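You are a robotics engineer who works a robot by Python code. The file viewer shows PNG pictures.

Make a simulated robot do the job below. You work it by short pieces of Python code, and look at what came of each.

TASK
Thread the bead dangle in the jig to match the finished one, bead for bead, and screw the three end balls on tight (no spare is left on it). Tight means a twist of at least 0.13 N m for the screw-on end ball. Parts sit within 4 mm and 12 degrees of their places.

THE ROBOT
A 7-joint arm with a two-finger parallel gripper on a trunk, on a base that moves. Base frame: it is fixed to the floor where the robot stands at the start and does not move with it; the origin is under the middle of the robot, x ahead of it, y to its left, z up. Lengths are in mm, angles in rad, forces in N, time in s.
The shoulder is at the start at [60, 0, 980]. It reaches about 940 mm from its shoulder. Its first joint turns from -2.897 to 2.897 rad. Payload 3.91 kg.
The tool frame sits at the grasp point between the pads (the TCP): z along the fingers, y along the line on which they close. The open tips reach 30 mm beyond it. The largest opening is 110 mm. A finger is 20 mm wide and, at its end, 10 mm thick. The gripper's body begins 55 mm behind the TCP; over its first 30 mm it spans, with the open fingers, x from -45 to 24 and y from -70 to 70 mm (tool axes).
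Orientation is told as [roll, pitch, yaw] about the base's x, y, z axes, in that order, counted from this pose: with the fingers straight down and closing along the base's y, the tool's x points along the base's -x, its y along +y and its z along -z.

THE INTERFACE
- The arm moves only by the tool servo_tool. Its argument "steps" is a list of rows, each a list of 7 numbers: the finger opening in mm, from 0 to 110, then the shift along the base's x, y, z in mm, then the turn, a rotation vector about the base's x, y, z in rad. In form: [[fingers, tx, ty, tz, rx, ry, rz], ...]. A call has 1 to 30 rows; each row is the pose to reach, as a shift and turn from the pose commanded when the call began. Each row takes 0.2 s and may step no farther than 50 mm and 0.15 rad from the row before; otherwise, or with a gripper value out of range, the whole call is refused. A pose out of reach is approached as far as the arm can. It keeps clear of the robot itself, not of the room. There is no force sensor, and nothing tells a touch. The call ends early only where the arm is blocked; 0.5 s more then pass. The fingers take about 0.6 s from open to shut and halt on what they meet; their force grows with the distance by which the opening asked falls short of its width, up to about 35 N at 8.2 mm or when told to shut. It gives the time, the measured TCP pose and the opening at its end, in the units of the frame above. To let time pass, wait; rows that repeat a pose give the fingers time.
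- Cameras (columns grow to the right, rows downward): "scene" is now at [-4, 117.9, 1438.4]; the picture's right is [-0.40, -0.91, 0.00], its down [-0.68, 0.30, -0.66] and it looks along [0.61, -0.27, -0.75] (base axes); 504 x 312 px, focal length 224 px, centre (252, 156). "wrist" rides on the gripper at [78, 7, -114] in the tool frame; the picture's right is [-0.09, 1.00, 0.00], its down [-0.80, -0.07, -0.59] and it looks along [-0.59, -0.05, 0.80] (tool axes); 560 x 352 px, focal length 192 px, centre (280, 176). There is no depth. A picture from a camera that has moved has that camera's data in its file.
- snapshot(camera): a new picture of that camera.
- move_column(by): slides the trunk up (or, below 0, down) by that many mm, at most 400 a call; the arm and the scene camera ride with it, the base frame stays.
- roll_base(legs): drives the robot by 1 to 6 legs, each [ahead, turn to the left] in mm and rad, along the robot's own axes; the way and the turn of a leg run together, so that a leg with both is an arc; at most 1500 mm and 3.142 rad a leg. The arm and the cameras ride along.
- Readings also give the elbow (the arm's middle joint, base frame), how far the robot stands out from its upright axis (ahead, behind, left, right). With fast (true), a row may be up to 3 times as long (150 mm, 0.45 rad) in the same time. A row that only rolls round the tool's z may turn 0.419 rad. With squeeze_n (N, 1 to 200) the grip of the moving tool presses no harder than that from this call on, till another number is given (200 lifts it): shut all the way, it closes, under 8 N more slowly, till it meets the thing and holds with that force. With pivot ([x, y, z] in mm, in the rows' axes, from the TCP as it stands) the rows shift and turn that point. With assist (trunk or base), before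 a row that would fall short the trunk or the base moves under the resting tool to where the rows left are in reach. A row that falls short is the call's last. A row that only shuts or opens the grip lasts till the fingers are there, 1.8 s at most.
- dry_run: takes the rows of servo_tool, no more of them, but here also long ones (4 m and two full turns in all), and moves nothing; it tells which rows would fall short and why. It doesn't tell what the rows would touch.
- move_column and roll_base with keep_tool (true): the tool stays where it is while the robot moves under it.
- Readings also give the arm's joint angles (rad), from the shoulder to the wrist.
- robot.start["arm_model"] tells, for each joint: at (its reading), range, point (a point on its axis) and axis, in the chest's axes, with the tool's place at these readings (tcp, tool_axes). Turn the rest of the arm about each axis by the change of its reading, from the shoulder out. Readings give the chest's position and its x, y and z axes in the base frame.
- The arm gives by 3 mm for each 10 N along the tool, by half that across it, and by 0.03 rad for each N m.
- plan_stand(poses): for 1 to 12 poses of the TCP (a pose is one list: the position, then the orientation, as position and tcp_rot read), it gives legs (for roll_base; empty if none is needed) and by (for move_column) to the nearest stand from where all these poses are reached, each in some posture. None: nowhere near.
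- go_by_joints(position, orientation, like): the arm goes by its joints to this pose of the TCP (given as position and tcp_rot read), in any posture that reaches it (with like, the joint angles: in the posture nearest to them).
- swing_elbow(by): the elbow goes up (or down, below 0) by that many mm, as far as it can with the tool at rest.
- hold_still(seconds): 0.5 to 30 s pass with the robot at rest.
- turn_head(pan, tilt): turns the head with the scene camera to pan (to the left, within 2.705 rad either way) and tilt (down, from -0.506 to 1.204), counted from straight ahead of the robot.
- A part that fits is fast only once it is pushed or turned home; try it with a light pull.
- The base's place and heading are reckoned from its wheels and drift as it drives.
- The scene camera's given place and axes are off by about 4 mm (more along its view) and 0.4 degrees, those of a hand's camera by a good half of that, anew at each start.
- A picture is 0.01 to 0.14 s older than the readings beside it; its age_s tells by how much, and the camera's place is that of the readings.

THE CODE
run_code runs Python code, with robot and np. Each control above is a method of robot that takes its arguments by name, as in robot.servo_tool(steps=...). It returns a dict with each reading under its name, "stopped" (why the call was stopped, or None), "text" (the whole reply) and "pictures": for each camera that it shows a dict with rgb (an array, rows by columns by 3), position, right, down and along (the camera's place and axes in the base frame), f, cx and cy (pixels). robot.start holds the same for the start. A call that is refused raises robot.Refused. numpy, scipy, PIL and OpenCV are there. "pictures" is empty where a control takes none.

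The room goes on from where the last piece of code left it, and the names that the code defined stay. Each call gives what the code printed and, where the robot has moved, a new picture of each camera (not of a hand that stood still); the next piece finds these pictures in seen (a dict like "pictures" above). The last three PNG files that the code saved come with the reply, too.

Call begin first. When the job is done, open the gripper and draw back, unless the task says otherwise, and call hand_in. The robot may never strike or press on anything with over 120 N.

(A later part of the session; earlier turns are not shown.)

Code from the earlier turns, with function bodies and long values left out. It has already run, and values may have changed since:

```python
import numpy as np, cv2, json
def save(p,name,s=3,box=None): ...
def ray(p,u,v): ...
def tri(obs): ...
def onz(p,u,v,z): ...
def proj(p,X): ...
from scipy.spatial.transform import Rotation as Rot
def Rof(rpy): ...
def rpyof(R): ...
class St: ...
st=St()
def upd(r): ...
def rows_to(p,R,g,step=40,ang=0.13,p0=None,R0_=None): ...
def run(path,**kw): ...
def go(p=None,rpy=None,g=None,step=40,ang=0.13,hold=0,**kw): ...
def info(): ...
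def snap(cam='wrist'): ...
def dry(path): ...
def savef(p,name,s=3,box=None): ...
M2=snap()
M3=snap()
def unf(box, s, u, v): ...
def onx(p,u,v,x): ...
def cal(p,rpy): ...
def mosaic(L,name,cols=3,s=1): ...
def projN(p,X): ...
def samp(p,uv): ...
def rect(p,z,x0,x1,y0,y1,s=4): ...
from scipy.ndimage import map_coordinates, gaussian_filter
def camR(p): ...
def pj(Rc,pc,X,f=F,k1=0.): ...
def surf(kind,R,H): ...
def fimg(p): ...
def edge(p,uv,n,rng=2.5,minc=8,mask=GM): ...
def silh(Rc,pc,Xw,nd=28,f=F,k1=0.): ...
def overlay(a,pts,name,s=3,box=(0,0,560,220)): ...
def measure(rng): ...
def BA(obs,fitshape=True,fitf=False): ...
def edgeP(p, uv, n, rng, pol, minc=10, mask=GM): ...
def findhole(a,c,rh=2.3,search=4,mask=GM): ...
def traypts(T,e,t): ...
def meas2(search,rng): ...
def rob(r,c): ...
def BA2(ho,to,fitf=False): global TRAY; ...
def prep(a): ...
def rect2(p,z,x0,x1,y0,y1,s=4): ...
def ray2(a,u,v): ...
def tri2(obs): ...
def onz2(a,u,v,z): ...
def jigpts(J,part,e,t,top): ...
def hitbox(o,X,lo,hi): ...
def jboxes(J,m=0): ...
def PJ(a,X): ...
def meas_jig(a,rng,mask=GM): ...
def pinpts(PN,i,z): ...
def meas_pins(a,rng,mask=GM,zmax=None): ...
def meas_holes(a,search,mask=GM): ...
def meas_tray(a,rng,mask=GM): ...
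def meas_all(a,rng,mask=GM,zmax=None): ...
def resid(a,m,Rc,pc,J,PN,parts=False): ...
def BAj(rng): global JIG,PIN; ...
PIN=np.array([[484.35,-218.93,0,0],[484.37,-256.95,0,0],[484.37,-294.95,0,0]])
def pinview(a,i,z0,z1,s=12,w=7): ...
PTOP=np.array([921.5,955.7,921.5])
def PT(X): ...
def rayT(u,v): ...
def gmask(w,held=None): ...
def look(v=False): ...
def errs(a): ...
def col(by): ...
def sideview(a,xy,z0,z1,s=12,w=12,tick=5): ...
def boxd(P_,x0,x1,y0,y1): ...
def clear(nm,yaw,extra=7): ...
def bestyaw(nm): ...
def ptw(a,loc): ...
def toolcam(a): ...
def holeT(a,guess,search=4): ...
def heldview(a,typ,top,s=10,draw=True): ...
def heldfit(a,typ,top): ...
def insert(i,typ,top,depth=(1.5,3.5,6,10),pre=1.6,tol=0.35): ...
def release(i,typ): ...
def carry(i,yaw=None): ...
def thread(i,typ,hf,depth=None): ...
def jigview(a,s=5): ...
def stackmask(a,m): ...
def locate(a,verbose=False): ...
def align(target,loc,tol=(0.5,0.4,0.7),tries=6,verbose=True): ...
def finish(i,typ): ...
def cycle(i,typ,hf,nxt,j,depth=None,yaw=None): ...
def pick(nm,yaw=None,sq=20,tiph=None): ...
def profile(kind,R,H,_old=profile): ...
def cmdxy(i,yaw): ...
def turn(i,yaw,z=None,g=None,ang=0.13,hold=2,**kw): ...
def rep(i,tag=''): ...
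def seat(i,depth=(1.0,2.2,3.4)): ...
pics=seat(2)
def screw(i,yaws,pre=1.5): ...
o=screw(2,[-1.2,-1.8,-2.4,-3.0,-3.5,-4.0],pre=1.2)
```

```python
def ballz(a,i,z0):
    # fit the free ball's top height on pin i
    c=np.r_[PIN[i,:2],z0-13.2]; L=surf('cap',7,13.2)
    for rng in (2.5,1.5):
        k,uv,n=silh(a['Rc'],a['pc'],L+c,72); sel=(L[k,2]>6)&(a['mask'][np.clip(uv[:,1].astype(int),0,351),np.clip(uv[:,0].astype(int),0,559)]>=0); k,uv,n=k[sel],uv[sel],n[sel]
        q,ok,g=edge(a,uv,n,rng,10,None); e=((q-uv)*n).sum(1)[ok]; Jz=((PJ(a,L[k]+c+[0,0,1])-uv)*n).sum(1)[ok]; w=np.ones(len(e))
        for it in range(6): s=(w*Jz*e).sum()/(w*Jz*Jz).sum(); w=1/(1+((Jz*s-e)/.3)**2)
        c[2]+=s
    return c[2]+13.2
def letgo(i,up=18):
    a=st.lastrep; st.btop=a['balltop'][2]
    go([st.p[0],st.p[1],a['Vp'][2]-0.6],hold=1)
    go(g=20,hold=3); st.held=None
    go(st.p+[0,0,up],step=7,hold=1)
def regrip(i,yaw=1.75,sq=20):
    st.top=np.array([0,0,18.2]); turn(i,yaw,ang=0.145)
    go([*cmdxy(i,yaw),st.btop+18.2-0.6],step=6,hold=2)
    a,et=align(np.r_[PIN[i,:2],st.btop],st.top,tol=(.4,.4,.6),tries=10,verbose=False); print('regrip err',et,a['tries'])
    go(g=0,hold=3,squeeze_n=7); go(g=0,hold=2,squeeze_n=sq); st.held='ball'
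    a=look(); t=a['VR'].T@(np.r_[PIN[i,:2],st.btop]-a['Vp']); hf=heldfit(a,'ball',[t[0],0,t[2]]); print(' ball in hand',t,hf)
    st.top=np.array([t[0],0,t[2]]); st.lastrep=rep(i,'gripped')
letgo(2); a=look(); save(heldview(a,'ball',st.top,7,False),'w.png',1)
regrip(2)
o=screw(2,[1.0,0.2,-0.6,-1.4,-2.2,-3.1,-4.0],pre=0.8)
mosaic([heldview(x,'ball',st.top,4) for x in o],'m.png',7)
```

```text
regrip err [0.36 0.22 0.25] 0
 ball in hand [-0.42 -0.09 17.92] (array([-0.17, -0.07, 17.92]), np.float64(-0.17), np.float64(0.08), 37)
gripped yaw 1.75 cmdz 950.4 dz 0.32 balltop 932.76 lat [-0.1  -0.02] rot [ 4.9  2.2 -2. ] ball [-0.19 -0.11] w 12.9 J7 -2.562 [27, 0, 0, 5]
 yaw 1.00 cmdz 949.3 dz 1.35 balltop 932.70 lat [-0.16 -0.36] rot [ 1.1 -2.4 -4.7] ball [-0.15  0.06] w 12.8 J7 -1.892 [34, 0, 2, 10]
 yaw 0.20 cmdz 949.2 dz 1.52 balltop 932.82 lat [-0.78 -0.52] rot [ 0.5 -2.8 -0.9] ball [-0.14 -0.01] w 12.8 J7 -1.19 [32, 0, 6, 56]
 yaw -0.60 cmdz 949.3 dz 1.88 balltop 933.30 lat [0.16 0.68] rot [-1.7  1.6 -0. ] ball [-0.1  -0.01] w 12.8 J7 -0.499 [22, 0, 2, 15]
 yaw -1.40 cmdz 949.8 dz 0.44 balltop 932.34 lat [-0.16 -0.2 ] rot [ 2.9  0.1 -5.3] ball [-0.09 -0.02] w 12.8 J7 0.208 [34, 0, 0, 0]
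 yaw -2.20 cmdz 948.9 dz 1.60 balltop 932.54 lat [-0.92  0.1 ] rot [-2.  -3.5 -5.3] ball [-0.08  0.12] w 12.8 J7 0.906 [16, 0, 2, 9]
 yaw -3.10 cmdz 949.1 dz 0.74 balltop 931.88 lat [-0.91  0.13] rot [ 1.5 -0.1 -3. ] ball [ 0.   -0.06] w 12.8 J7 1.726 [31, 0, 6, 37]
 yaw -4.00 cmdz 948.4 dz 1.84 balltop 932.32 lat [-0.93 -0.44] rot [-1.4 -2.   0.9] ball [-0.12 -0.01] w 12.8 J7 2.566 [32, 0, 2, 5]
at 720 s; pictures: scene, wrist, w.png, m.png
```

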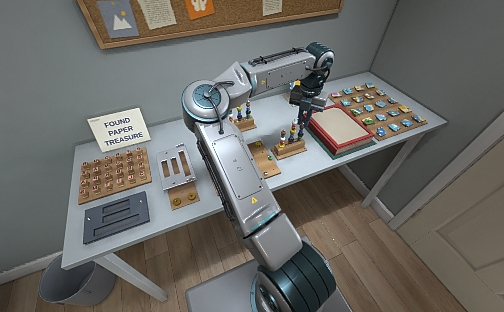

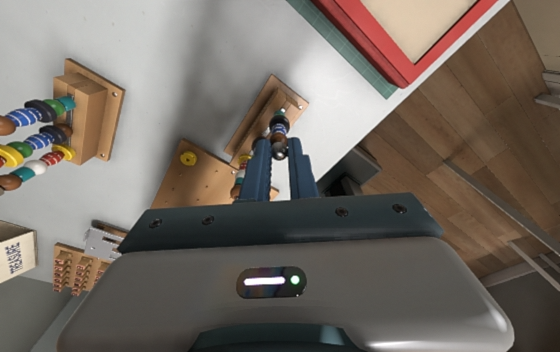

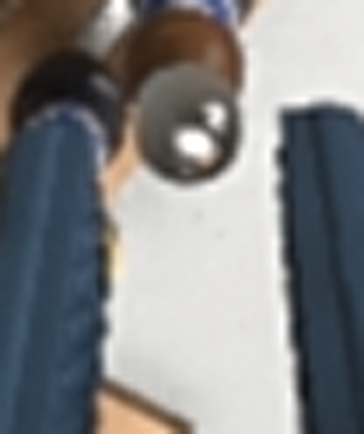

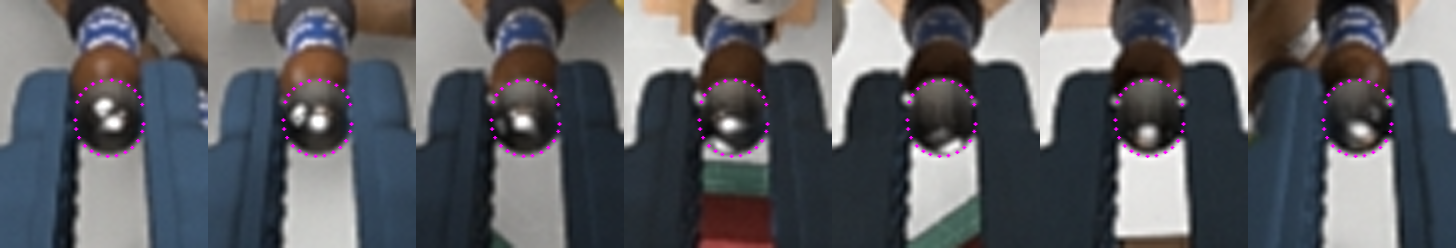

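```python
def sidelook(i,dz=0):
    y=PIN[i,1]
    if st.yaw is not None:
        go([st.p[0],st.p[1],1010],step=20); turn(i,0.0,ang=0.145)
    st.yaw=None
    go([435,y,1010],[0,-0.5,0],g=110)
    go([440,y,PTOP[i]+3+dz],[0,-0.85,0],step=20,hold=3); a=look(True); return a
def back(i):
    y=PIN[i,1]
    go([435,y,1010],[0,-0.5,0],step=25); st.top=np.array([0,0,18.2]); go([*cmdxy(i,0),1010],[0,0,0],g=20); st.yaw=0.
print(dry([(np.array([440,-295,925.]),Rof([0,-0.85,0]),110)]))
letgo(2)
a=sidelook(2); S1=a
mosaic([sideview(a,PIN[2],890,940),sideview(a,PIN[0],890,940),sideview(M2,(684.6,-170.6),890,940),sideview(M3,(684.6,-170.6),890,940)],'m.png',4,1.3)
```

```text
would fall short: row 1 (row 1: joint 6, 7 at its end (1 is at the shoulder); short by 35.0 mm and 1.658 rad; another posture of the arm reaches the last pose; with assist the robot looks for a place from which the rows are in reach)
cmd [ 440.   -294.95  924.5 ] vis-cmd [ 1.49 -0.9   2.35] rot [-1.96 -2.64  1.66] [(41, 0.29), (0, 0), (4, 0.07), (25, 0.34)]
at 733 s; pictures: scene, wrist, m.png
```

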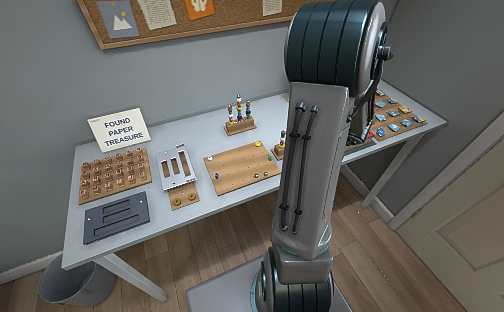

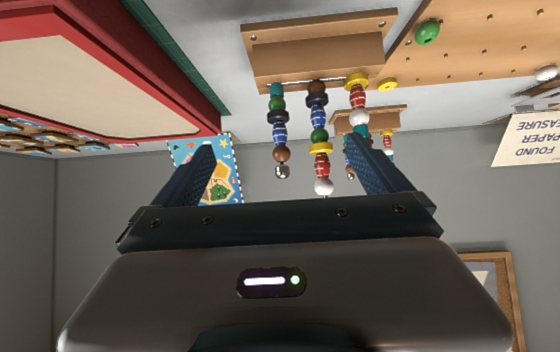

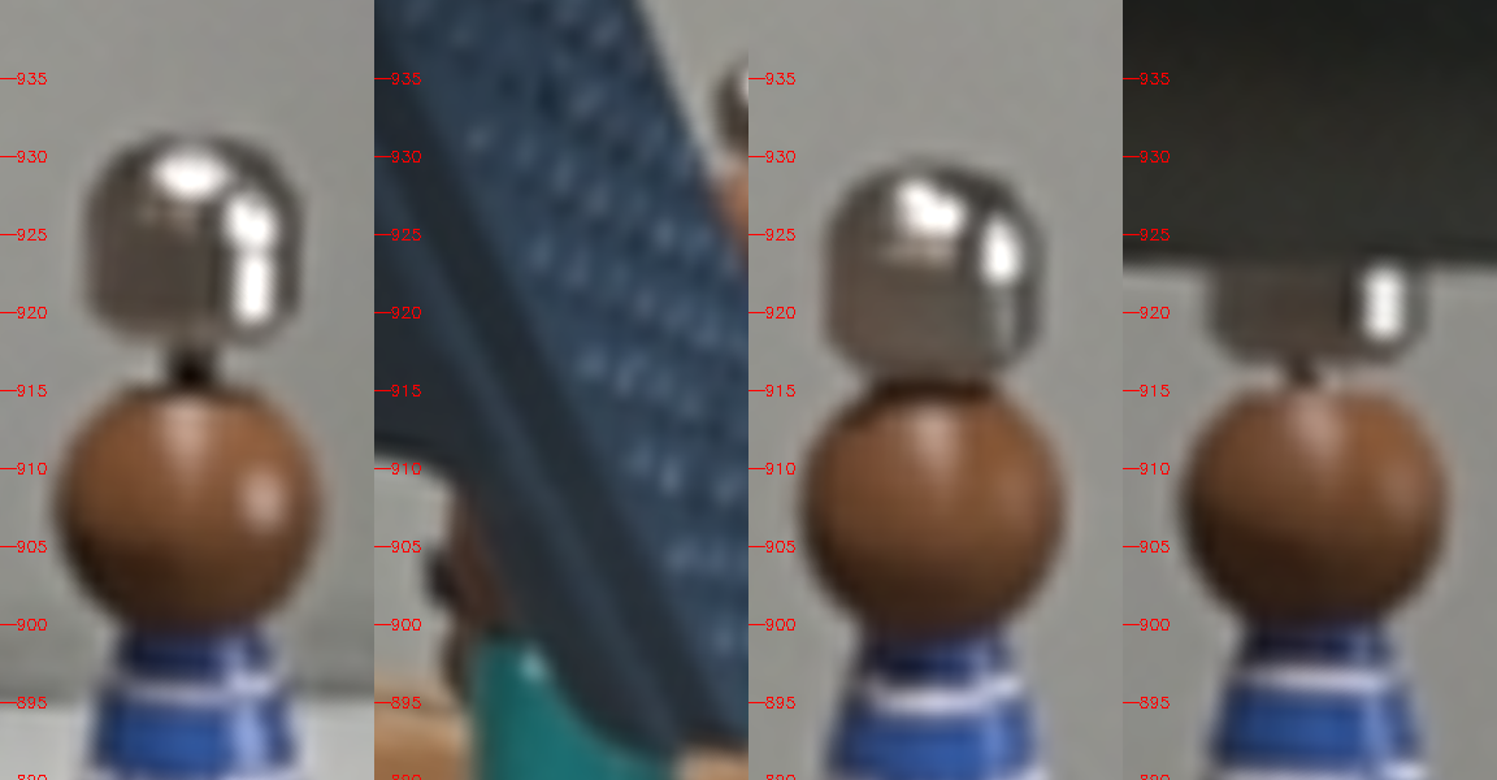

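```python
def stroke(i,btop,sq=20,yaws=(1.0,0.2,-0.6,-1.4,-2.2,-3.1,-4.0),pre=0.6,side=True):
    if st.yaw is None: back(i)
    st.btop=btop
    go([*cmdxy(i,st.yaw),btop+18.2+18],step=20)
    regrip(i,sq=sq)
    o=screw(i,yaws,pre=pre); print('lags',np.round([x['lag'] for x in o],1))
    letgo(i)
    return o
def ballh(a,i):
    # ball top relative to the top bead's centre, from a side view
    zb=[907.4,941.5,907.4][i]; out=[]
    for kind,R,H,z0,sel in (('sph',8.5,15,zb-7.5,lambda L:abs(L[:,2]-7.5)<5.8),('cap',7,13.2,st.btop-13.2,lambda L:L[:,2]>1.5)):
        c=np.r_[PIN[i,:2],z0]; L=surf(kind,R,H)
        for rng in (3,2,1.5):
            k,uv,n=silh(a['Rc'],a['pc'],L+c,90); s_=sel(L[k]); k,uv,n=k[s_],uv[s_],n[s_]
            q,ok,g=edge(a,uv,n,rng,10,None); e=((q-uv)*n).sum(1)[ok]
            A=np.stack([((PJ(a,L[k]+c+d)-uv)*n).sum(1) for d in np.eye(3)[1:]]+[np.ones(len(k))],1)[ok]; w=np.ones(len(e))
            for it in range(6): s=np.linalg.lstsq(A*w[:,None],e*w,rcond=None)[0]; w=1/np.sqrt(1+((A@s-e)/.3)**2)
            c[1:]+=s[:2]
        out.append(c[2]+(7.5 if kind=='sph' else 13.2))
    return np.array([out[0],out[1],out[1]-out[0]])
st.btop=931.5; print('before',ballh(S1,2))
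o=stroke(2,931.5)
a=sidelook(2); S2=a; print('after',ballh(a,2))
mosaic([sideview(S1,PIN[2],890,940),sideview(S2,PIN[2],890,940),sideview(M2,(684.6,-170.6),890,940)],'m.png',3,1.3)
```

```text
before [907.47 930.78  23.31]
regrip err [ 0.1   0.28 -0.25] 0
 ball in hand [-0.35  0.06 18.5 ] (array([-0.39, -0.12, 18.5 ]), np.float64(-0.12), np.float64(0.12), 38)
gripped yaw 1.75 cmdz 949.1 dz 0.91 balltop 931.51 lat [0.06 0.  ] rot [4.3 0.6 2.7] ball [-0.39 -0.14] w 13.3 J7 -2.548 [26, 0, 0, 5]
 yaw 1.00 cmdz 948.8 dz 0.30 balltop 930.61 lat [-0.9  -0.45] rot [ 3.5  0.6 -6.7] ball [-0.43  0.04] w 13.3 J7 -1.874 [33, 0, 2, 10]
 yaw 0.20 cmdz 947.9 dz 1.52 balltop 930.93 lat [-0.93  0.19] rot [-1.4 -3.3 -2.3] ball [-0.39 -0.04] w 13.3 J7 -1.166 [32, 0, 6, 57]
 yaw -0.60 cmdz 948.2 dz 1.10 balltop 930.83 lat [ 0.12 -0.6 ] rot [ 0.1 -1.9 -2.7] ball [-0.31 -0.05] w 13.3 J7 -0.464 [22, 0, 2, 15]
 yaw -1.40 cmdz 948.1 dz 1.76 balltop 931.39 lat [ 0.34 -0.01] rot [-0.2 -1.1  0.1] ball [-0.21  0.06] w 13.3 J7 0.236 [32, 0, 0, 0]
 yaw -2.20 cmdz 948.7 dz 0.65 balltop 930.84 lat [ 0.07 -0.21] rot [0.6 3.9 2.3] ball [-0.32  0.08] w 13.3 J7 0.935 [15, 0, 2, 9]
 yaw -3.10 cmdz 948.1 dz 0.47 balltop 930.11 lat [-0.55  0.18] rot [-1.8 -5.7 -3.9] ball [-0.25 -0.1 ] w 13.3 J7 1.745 [29, 0, 6, 36]
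 yaw -4.00 cmdz 947.4 dz 1.56 balltop 930.47 lat [-0.47 -0.65] rot [ 1.4  1.3 -1.2] ball [-0.31 -0.06] w 13.3 J7 2.583 [34, 0, 2, 7]
lags [-6.7 -2.3 -2.7  0.1  2.3 -3.9 -1.2]
cmd [ 440.   -294.95  924.5 ] vis-cmd [ 1.44 -1.    0.33] rot [0.97 2.62 1.09] [(41, 0.27), (0, 0), (4, 0.12), (25, 0.33)]
after [907.29 930.95  23.66]
at 770 s; pictures: scene, wrist, m.png
```

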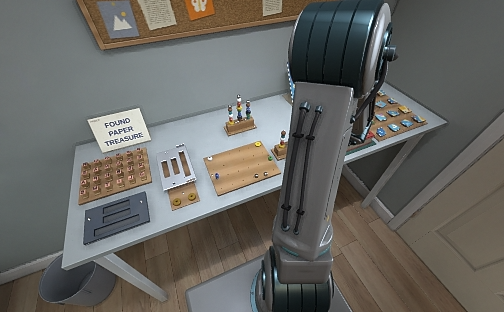

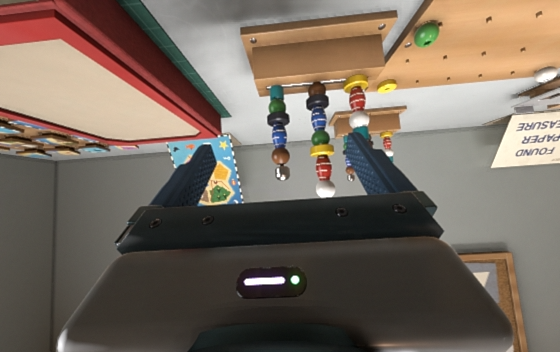

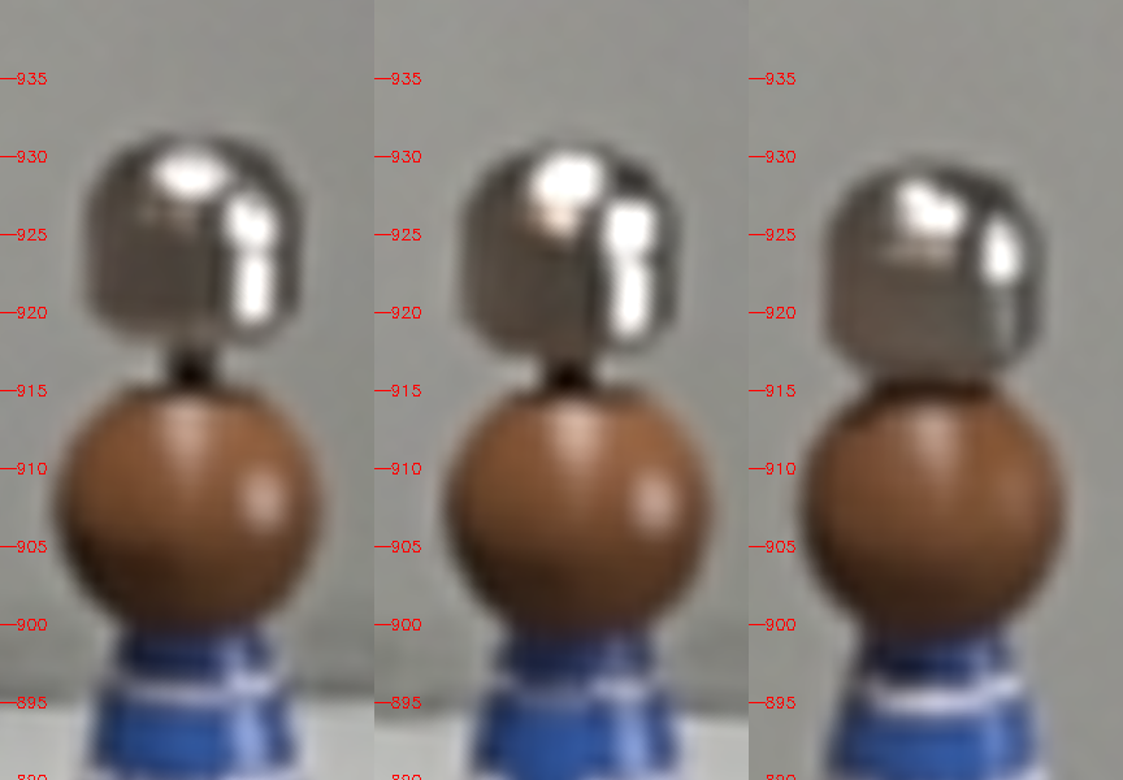

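```python
def prof(a,xy,z0,z1,w0=-4.2,w1=-2.8):
    c=np.r_[xy[:2],0]; v=c-a['pc']; side=np.cross(v,[0,0,1]); side/=np.linalg.norm(side)
    zs=np.arange(z0,z1,0.05); ws=np.linspace(w0,w1,7)
    X=c+zs[:,None,None]*np.array([0,0,1.])+ws[None,:,None]*side
    return zs,samp(a,PJ(a,X)).astype(float).mean(1)
def gap(a,i,xy=None):
    xy=PIN[i] if xy is None else xy; zt=PTOP[i]
    zs,v=prof(a,xy,zt-12,zt+16); l=gaussian_filter(v[:,2],4); g=np.gradient(l,zs)
    def pk(lo,hi,s):
        m=(zs>lo)&(zs<hi); gg=s*g[m]; k=gg.argmax(); w=np.maximum(gg-0.6*gg[k],0)*(abs(zs[m]-zs[m][k])<1); return (w*zs[m]).sum()/w.sum()
    top=pk(zt+4,zt+15,1); bot=pk(top-14,top-10.5,-1)
    zs,v=prof(a,xy,zt-28,zt-16,-6.5,-5); l=gaussian_filter(v[:,2],4); g=np.gradient(l,zs); lo=pk(zt-24,zt-17,-1)
    return np.array([top,bot,lo])
print(gap(S1,2),gap(S2,2),gap(M2,2,(684.6,-170.6)))
o=stroke(2,930.9)
a=sidelook(2); S3=a; print('after',gap(a,2))
mosaic([sideview(x,PIN[2],890,940) for x in (S1,S2,S3)]+[sideview(M3,(684.6,-170.6),890,940)],'m.png',4,1.3)
```

```text
[930.5  918.35 901.2 ] [929.74 917.19 901.97] [929.03 916.61 900.76]
regrip err [0.38 0.41 0.02] 1
 ball in hand [-0.39 -0.23 18.11] (array([-0.85, -0.12, 18.11]), np.float64(-0.18), np.float64(0.1), 38)
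gripped yaw 1.75 cmdz 947.9 dz 1.07 balltop 930.90 lat [-0.24 -0.04] rot [ 1.5  0.7 -3.1] ball [-0.83 -0.11] w 13.3 J7 -2.517 [26, 0, 0, 4]
 yaw 1.00 cmdz 947.8 dz 1.59 balltop 931.29 lat [-0.28 -0.79] rot [ 2.3 -1.7 -5.8] ball [-0.83  0.01] w 13.2 J7 -1.845 [33, 0, 2, 11]
 yaw 0.20 cmdz 948.2 dz 0.87 balltop 930.96 lat [-0.61 -0.34] rot [ 0.8 -1.8 -7.6] ball [-0.83 -0.06] w 13.2 J7 -1.133 [32, 0, 6, 57]
 yaw -0.60 cmdz 947.9 dz 0.68 balltop 930.44 lat [ 0.15 -0.05] rot [-0.7 -2.7 -3.4] ball [-0.77 -0.03] w 13.2 J7 -0.433 [22, 0, 2, 15]
 yaw -1.40 cmdz 947.3 dz 1.08 balltop 930.32 lat [ 0.84 -0.63] rot [ 0.1  1.4 -5.2] ball [-0.63  0.06] w 13.2 J7 0.267 [31, 0, 0, 0]
 yaw -2.20 cmdz 947.2 dz 1.06 balltop 930.18 lat [-0.02 -0.52] rot [-1.7  0.1  0.9] ball [-0.76  0.1 ] w 13.2 J7 0.958 [17, 0, 2, 9]
 yaw -3.10 cmdz 947.1 dz 0.63 balltop 929.61 lat [-0.05 -0.3 ] rot [-0.1 -1.4 -3. ] ball [-0.73 -0.1 ] w 13.2 J7 1.766 [24, 0, 6, 36]
 yaw -4.00 cmdz 946.5 dz 1.52 balltop 929.93 lat [ 0.81 -0.62] rot [-1.   0.7 -3.5] ball [-0.77 -0.01] w 13.2 J7 2.601 [31, 0, 2, 6]
lags [-5.8 -7.6 -3.4 -5.2  0.9 -3.  -3.5]
cmd [ 440.   -294.95  924.5 ] vis-cmd [-0.59 -0.46  0.94] rot [-2.14 -1.56  1.32] [(41, 0.39), (0, 0), (4, 0.04), (25, 0.29)]
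after [929.23 916.71 901.22]
at 809 s; pictures: scene, wrist, m.png
```

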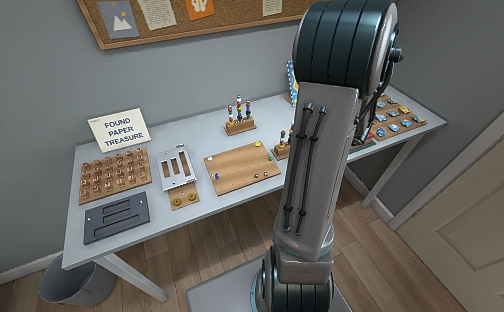

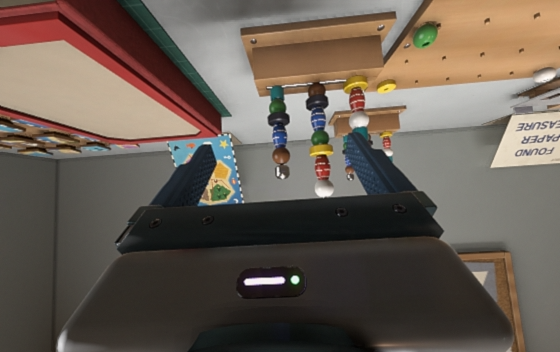

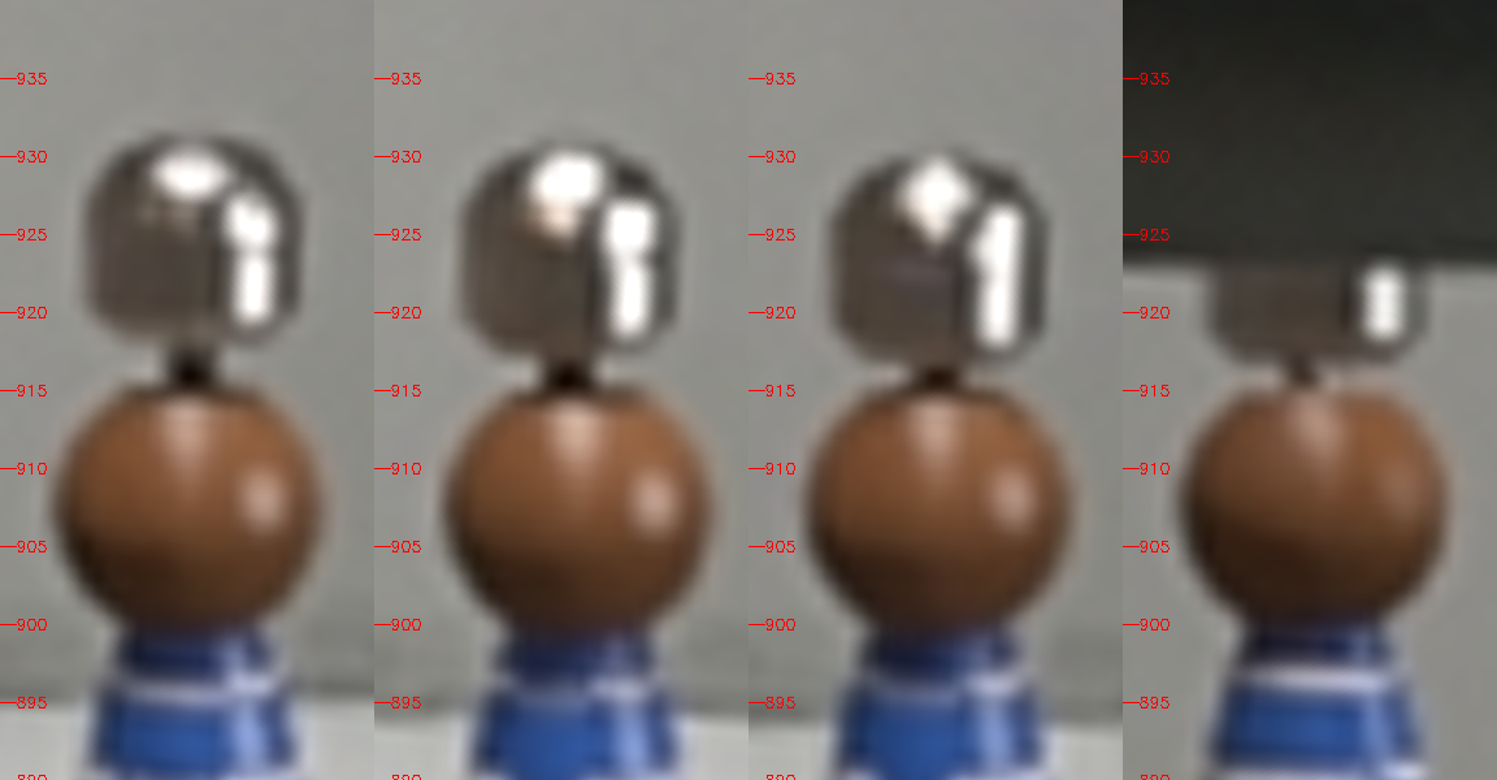

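```python
def spring(i):
    J0_=np.array(st.last['joint angles']); a=st.lastrep
    go(g=20,hold=2); st.held=None; J1_=np.array(st.last['joint angles']); b=look()
    d=Rot.from_matrix(a['VR']@b['VR'].T).as_rotvec()*1000
    print('spring: dJ(mrad)',np.round((J1_-J0_)*1000),'vision rot',d,'-> Nm',round(d[2]/30,3),'dpos',a['Vp']-b['Vp']); return d[2]/30
def stroke(i,btop,sq=20,yaws=(1.0,0.2,-0.6,-1.4,-2.2,-3.1,-4.0),pre=0.3,y0=1.75):
    if st.yaw is None: back(i)
    st.btop=btop
    go([*cmdxy(i,st.yaw),btop+18.2+18],step=20)
    regrip(i,yaw=y0,sq=sq)
    o=screw(i,yaws,pre=pre); print('lags',np.round([x['lag'] for x in o],1))
    T=spring(i); st.btop=o[-1]['balltop'][2]
    go(st.p+[0,0,19],step=7,hold=1)
    return o,T
o,T=stroke(2,930.2,yaws=(1.0,0.4,-0.2,-0.8,-1.4,-2.0,-2.6,-3.2,-3.6))
a=sidelook(2); S4=a; print('after',gap(a,2))
mosaic([sideview(x,PIN[2],890,940) for x in (S2,S3,S4)]+[sideview(M3,(684.6,-170.6),890,940)],'m.png',4,1.3)
```

```text
regrip err [ 0.34  0.35 -0.4 ] 5
 ball in hand [-0.36 -0.27 18.64] (array([-1.42, -0.2 , 18.64]), np.float64(-0.02), np.float64(0.09), 38)
gripped yaw 1.75 cmdz 947.3 dz 1.52 balltop 930.20 lat [-0.28 -0.04] rot [ 0.5  1.4 -0. ] ball [-1.46 -0.26] w 12.8 J7 -2.512 [26, 0, 0, 5]
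 yaw 1.00 cmdz 947.9 dz 0.54 balltop 929.84 lat [-0.77 -0.63] rot [-0.7  1.1 -4.1] ball [-1.35 -0.04] w 12.8 J7 -1.836 [33, 0, 2, 10]
 yaw 0.40 cmdz 947.6 dz 0.81 balltop 929.76 lat [-0.52 -0.68] rot [ 1.5 -0.4 -2.6] ball [-1.31 -0.09] w 12.8 J7 -1.295 [29, 0, 6, 45]
 yaw -0.20 cmdz 947.5 dz 1.06 balltop 929.92 lat [ 0.3  -0.25] rot [-0.7 -1.3  1.3] ball [-1.23 -0.12] w 12.8 J7 -0.771 [28, 0, 4, 22]
 yaw -0.80 cmdz 947.7 dz 0.07 balltop 929.09 lat [-0.93 -0.14] rot [-0.7 -4.4  1.9] ball [-1.36 -0.  ] w 13.1 J7 -0.251 [26, 0, 2, 8]
 yaw -1.40 cmdz 946.8 dz 0.60 balltop 928.79 lat [-0.08 -1.21] rot [ 0.1  0.3 -2. ] ball [-0.32  0.03] w 13.0 J7 0.274 [32, 0, 0, 0]
 yaw -2.00 cmdz 946.5 dz 1.11 balltop 929.00 lat [ 0.25 -0.91] rot [-0.7 -0.4  1.7] ball [ 0.38 -0.13] w 12.9 J7 0.798 [17, 0, 0, 4]
 yaw -2.60 cmdz 946.7 dz 0.86 balltop 928.96 lat [ 0.29 -0.09] rot [-0.8  0.6 -2.5] ball [-1.3   0.01] w 13.3 J7 1.333 [10, 0, 2, 19]
 yaw -3.20 cmdz 946.7 dz 0.63 balltop 928.68 lat [ 0.89 -0.39] rot [-1.8 -0.8  0.9] ball [-2.44 -0.23] w 13.3 J7 1.873 [25, 0, 6, 39]
 yaw -3.60 cmdz 946.4 dz 0.51 balltop 928.29 lat [ 0.58 -0.39] rot [-4.7 -1.6 -1.8] ball [-2.36 -0.14] w 12.8 J7 2.238 [26, 0, 4, 21]
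lags [-4.1 -2.6  1.3  1.9 -2.   1.7 -2.5  0.9 -1.8]
spring: dJ(mrad) [ 0.  1.  0.  1.  2. -2.  0.] vision rot [ 0.79  0.23 -0.1 ] -> Nm -0.003 dpos [-0.27 -0.39  1.01]
cmd [ 440.   -294.95  924.5 ] vis-cmd [ 0.65 -3.18 -0.05] rot [ 1.47 -2.73 -0.6 ] [(42, 0.29), (0, 0), (2, 0.09), (24, 0.19)]
after [929.13 916.41 900.93]
at 851 s; pictures: scene, wrist, m.png
```

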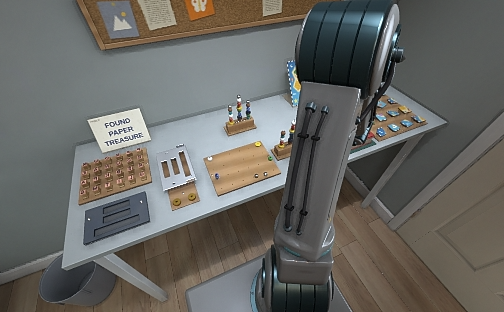

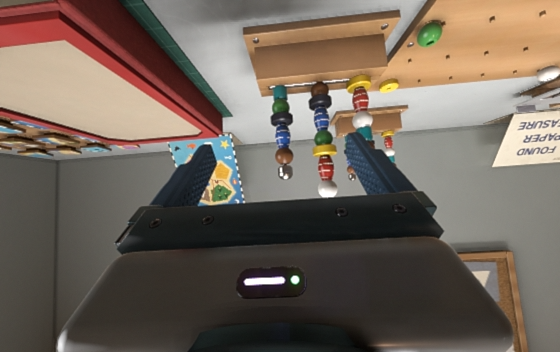

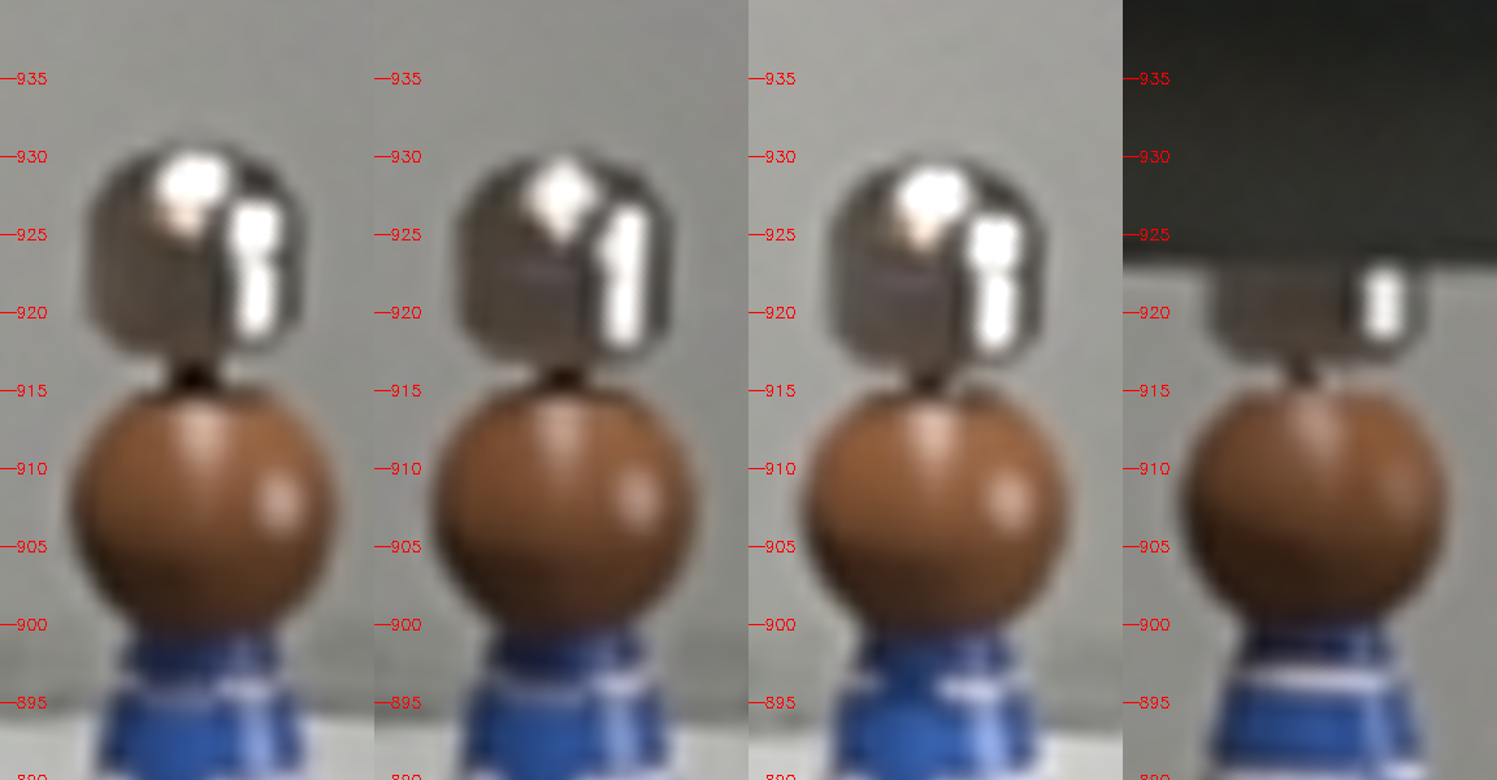

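```python
back(2); st.btop=929.6
go([*cmdxy(2,0),st.btop+18.2+18],step=20)
regrip(2,yaw=-0.4,sq=12)
z0=st.p[2]; a0=st.lastrep; FR=[]
for d in (0,1.5,3,4.5,6,7.5,9):
    go([st.p[0],st.p[1],z0-d],hold=2); a=rep(2,'push %.1f'%d); FR.append(a)
    print('    force ~',round((a['dz']-0.6)/0.3,1),'N, tool sank',round(a0['Vp'][2]-a['Vp'][2],2))
    if a0['Vp'][2]-a['Vp'][2]>2.0: break
go([st.p[0],st.p[1],a['Vp'][2]-0.6],hold=2); st.lastrep=rep(2)
mosaic([heldview(x,'ball',st.top,4) for x in FR],'m.png',7)
```

```text
STOPPED stopped in row 4: the arm was blocked; the commanded pose is now the measured one
time: 857.5
position: [486.5, -291.3, 982.5]
tcp_rot: [0.055, -0.002, -0.395]
gripper_width: 25.4
joint angles: [0.059, 0.534, -0.791, 1.611, 0.457, 1.196, -0.567]
elbow: [273.1, -38.9, 1293.0]
joints allow a turn about the tool's z of: [4.014, -2.793]
trunk travel left (down, up): [-425.0, 185.0]
robot x, y, heading: [-0.1, -0.2, -0.001]
stands out: [539.0, 250.0, 258.0, 357.0]
chest position: [-0.0, 1.2, 979.2]
chest axes: [[1.0, -0.0024, 0.0007], [0.0024, 1.0, -0.0013], [-0.0007, 0.0013, 1.0]]
head pan, tilt: [-0.417, 0.843]
stopped in row 4: the arm was blocked; the commanded pose is now the measured one
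regrip err [ -0.2    5.1  -34.77] 9
 ball in hand [-0.47 -4.76 52.95] None
gripped yaw -0.40 cmdz 959.9 dz 22.84 balltop 930.03 lat [1.79 4.33] rot [ 22.2 -29.1   1.7] ball None w 20.0 J7 -0.602 [22, 0, 6, 26]
push 0.0 yaw -0.40 cmdz 959.9 dz 24.23 balltop 931.41 lat [1.43 3.93] rot [ 20.1 -29.8   4.4] ball None w 14.2 J7 -0.6 [22, 0, 6, 26]
    force ~ 78.8 N, tool sank -1.39
STOPPED stopped in row 2: the arm was blocked; the commanded pose is now the measured one
time: 874.5
position: [484.5, -294.9, 984.5]
tcp_rot: [0.101, -0.016, -0.396]
gripper_width: 9.4
joint angles: [0.11, 0.524, -0.757, 1.607, 0.485, 1.21, -0.602]
elbow: [271.8, -51.7, 1291.7]
joints allow a turn about the tool's z of: [4.014, -2.618]
trunk travel left (down, up): [-425.0, 185.0]
robot x, y, heading: [-0.1, -0.2, -0.001]
stands out: [532.0, 250.0, 258.0, 370.0]
chest position: [-0.9, 1.4, 978.8]
chest axes: [[1.0, -0.0021, 0.0006], [0.0021, 1.0, -0.0014], [-0.0006, 0.0014, 1.0]]
head pan, tilt: [-0.417, 0.843]
stopped in row 2: the arm was blocked; the commanded pose is now the measured one
push 1.5 yaw -0.40 cmdz 984.5 dz 1.28 balltop 933.11 lat [3.6  2.87] rot [ 1.1 -0.1  1.7] ball None w 9.4 J7 -0.602 [22, 0, 6, 26]
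    force ~ 2.3 N, tool sank -3.01
STOPPED stopped in row 3: the arm was blocked; the commanded pose is now the measured one
time: 875.4
position: [487.4, -294.9, 986.4]
tcp_rot: [0.116, -0.024, -0.389]
gripper_width: 0.5
joint angles: [0.124, 0.52, -0.738, 1.602, 0.492, 1.211, -0.604]
elbow: [269.7, -51.2, 1299.5]
joints allow a turn about the tool's z of: [4.014, -2.618]
trunk travel left (down, up): [-426.0, 184.0]
robot x, y, heading: [-0.0, -0.2, 0.0]
stands out: [534.0, 250.0, 258.0, 372.0]
chest position: [-1.1, 1.1, 978.8]
chest axes: [[1.0, -0.0008, 0.001], [0.0008, 1.0, -0.001], [-0.001, 0.001, 1.0]]
head pan, tilt: [-0.417, 0.843]
stopped in row 3: the arm was blocked; the commanded pose is now the measured one
push 3.0 yaw -0.40 cmdz 986.4 dz -0.36 balltop 933.47 lat [7.81 5.66] rot [ 0.3 -0.2  0.3] ball [ 1.3 -0.7] w 0.5 J7 -0.604 [22, 0, 6, 26]
    force ~ -3.2 N, tool sank -3.28
STOPPED stopped in row 3: the arm was blocked; the commanded pose is now the measured one
time: 876.5
position: [490.9, -293.9, 985.1]
tcp_rot: [0.128, -0.038, -0.384]
gripper_width: 3.5
joint angles: [0.14, 0.518, -0.719, 1.602, 0.503, 1.201, -0.611]
elbow: [269.4, -54.9, 1295.4]
joints allow a turn about the tool's z of: [4.014, -2.618]
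trunk travel left (down, up): [-426.0, 184.0]
robot x, y, heading: [-0.0, -0.2, -0.001]
stands out: [535.0, 250.0, 258.0, 373.0]
chest position: [-1.2, 1.2, 978.9]
chest axes: [[1.0, -0.0009, 0.001], [0.0009, 1.0, -0.0011], [-0.001, 0.0011, 1.0]]
head pan, tilt: [-0.417, 0.843]
stopped in row 3: the arm was blocked; the commanded pose is now the measured one
push 4.5 yaw -0.40 cmdz 985.1 dz 0.15 balltop 932.79 lat [12.2  5.9] rot [-0.1  0.6 -0.2] ball [ 0.11 -1.74] w 3.5 J7 -0.611 [22, 0, 6, 26]
    force ~ -1.5 N, tool sank -2.49
STOPPED stopped in row 3: the arm was blocked; the commanded pose is now the measured one
time: 877.5
position: [494.3, -292.6, 986.0]
tcp_rot: [0.135, -0.047, -0.379]
gripper_width: 0.3
joint angles: [0.15, 0.515, -0.7, 1.6, 0.504, 1.196, -0.613]
elbow: [266.5, -57.4, 1295.0]
joints allow a turn about the tool's z of: [4.014, -2.618]
trunk travel left (down, up): [-426.0, 184.0]
robot x, y, heading: [-0.1, -0.2, 0.0]
stands out: [537.0, 250.0, 258.0, 373.0]
chest position: [-1.4, 1.2, 978.8]
chest axes: [[1.0, -0.0006, 0.0012], [0.0006, 1.0, -0.0012], [-0.0012, 0.0012, 1.0]]
head pan, tilt: [-0.417, 0.843]
stopped in row 3: the arm was blocked; the commanded pose is now the measured one
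push 6.0 yaw -0.40 cmdz 986.0 dz -0.25 balltop 933.37 lat [15.11  8.06] rot [ 1.5 -0.2  0.5] ball [ 1.48 -0.83] w 0.3 J7 -0.613 [22, 0, 4, 26]
    force ~ -2.8 N, tool sank -2.99
STOPPED stopped in row 3: the arm was blocked; the commanded pose is now the measured one
time: 878.6
position: [496.4, -292.6, 985.1]
tcp_rot: [0.148, -0.049, -0.376]
gripper_width: 2.7
joint angles: [0.169, 0.517, -0.681, 1.597, 0.511, 1.194, -0.62]
elbow: [265.2, -59.2, 1293.2]
joints allow a turn about the tool's z of: [4.014, -2.618]
trunk travel left (down, up): [-426.0, 184.0]
robot x, y, heading: [-0.2, -0.2, 0.0]
stands out: [538.0, 250.0, 258.0, 376.0]
chest position: [-0.7, 0.4, 980.4]
chest axes: [[1.0, 0.0001, 0.001], [-0.0001, 1.0, -0.0008], [-0.001, 0.0008, 1.0]]
head pan, tilt: [-0.417, 0.843]
stopped in row 3: the arm was blocked; the commanded pose is now the measured one
push 7.5 yaw -0.40 cmdz 985.1 dz -0.46 balltop 932.37 lat [17.86  7.27] rot [ 0.1 -1.8 -1.1] ball [ 1.29 -1.4 ] w 2.7 J7 -0.62 [22, 0, 4, 26]
    force ~ -3.5 N, tool sank -1.88
STOPPED stopped in row 3: the arm was blocked; the commanded pose is now the measured one
time: 879.5
position: [496.1, -295.2, 983.8]
tcp_rot: [0.161, -0.052, -0.37]
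gripper_width: 2.6
joint angles: [0.185, 0.517, -0.667, 1.592, 0.518, 1.201, -0.63]
elbow: [266.6, -62.3, 1296.5]
joints allow a turn about the tool's z of: [4.014, -2.618]
trunk travel left (down, up): [-426.0, 184.0]
robot x, y, heading: [-0.1, -0.2, 0.0]
stands out: [537.0, 250.0, 258.0, 380.0]
chest position: [-1.0, 0.6, 980.3]
chest axes: [[1.0, -0.0002, 0.0014], [0.0002, 1.0, -0.0011], [-0.0014, 0.0011, 1.0]]
head pan, tilt: [-0.417, 0.843]
stopped in row 3: the arm was blocked; the commanded pose is now the measured one
push 9.0 yaw -0.40 cmdz 983.8 dz 0.76 balltop 932.39 lat [17.84  7.3 ] rot [ 0.4 -0.9 -0.9] ball [ 1.   -1.29] w 2.6 J7 -0.63 [23, 0, 4, 26]
    force ~ 0.5 N, tool sank -1.8
 yaw -0.40 cmdz 984.0 dz 1.32 balltop 933.05 lat [18.36  6.91] rot [-4.3  3.2  2.2] ball [ 0.61 -0.52] w 0.0 J7 -0.627 [22, 0, 6, 26]
at 880 s; pictures: scene, wrist, m.png
```

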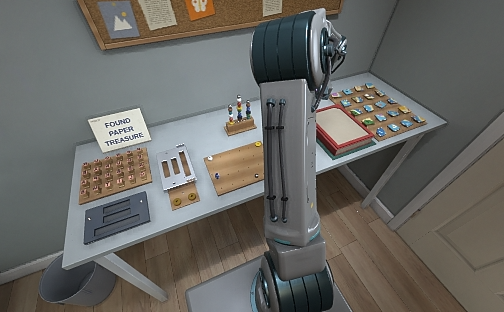

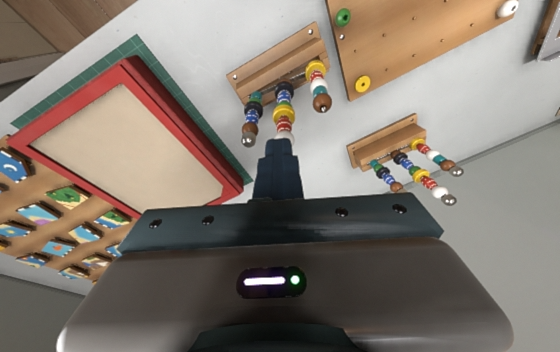

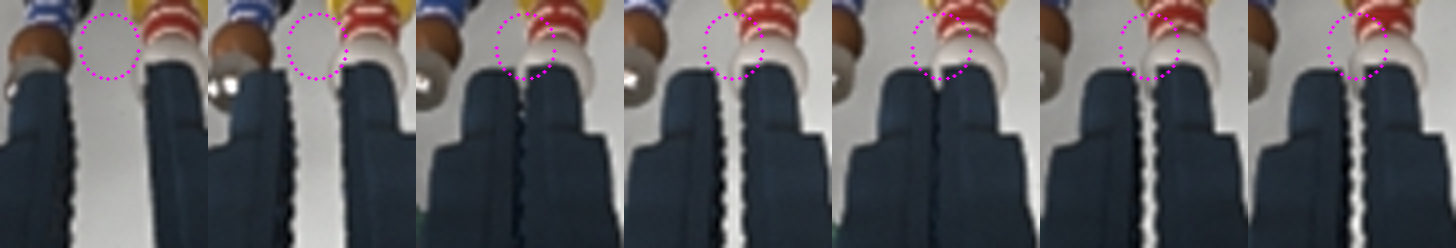

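```python
class Blocked(Exception): pass
def run(path,**kw):
    r=None
    for k in range(0,len(path),30):
        ch=path[k:k+30]
        steps=[[float(g)]+[float(x) for x in (p-st.p)]+[float(x) for x in Rot.from_matrix(R@st.R.T).as_rotvec()] for p,R,g in ch]
        r=robot.servo_tool(steps=steps,**kw); upd(r)
        st.p,st.R,st.g=np.array(ch[-1][0],float),ch[-1][1],ch[-1][2]
        if r.get('stopped'):
            print(r['text']); st.p=st.mp.copy(); st.R=st.mR.copy(); raise Blocked(r['stopped'])
    return r
a=look(True); info()
pts=[(PJ(a,np.array([[*PIN[i,:2],z] for i in range(3) for z in (839,860,880,900,PTOP[i]-7.4,PTOP[i])])),(255,0,0))]
overlay(a,pts,'w.png',9,(215,40,355,180))
s=snap('scene'); save(s,'s.png',9,(255,70,345,170))
print([np.round(ptw(a,[x,y,30]),1) for x in (-10,10) for y in (-10,0,10)])
```

```text
cmd [ 496.1  -295.2   983.96] vis-cmd [0.77 0.61 1.31] rot [-4.28  3.17  2.15] [(22, 0.06), (0, 0), (6, 0.06), (26, 0.07)]
t 880.3 cmd [ 496.1  -295.2   983.96] meas [ 496.6 -293.2  985.5] rot [0.156, -0.05, -0.367] w 0.0 J [0.182, 0.517, -0.668, 1.59, 0.511, 1.201, -0.627]
[array([ 505.8, -303.6,  954.6]), array([ 509.3, -294.4,  956.2]), array([ 512.7, -285.1,  957.7]), array([ 487.1, -296.4,  953.6]), array([ 490.6, -287.2,  955.2]), array([ 494.1, -277.9,  956.7])]
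at 880 s; pictures: w.png, s.png
```

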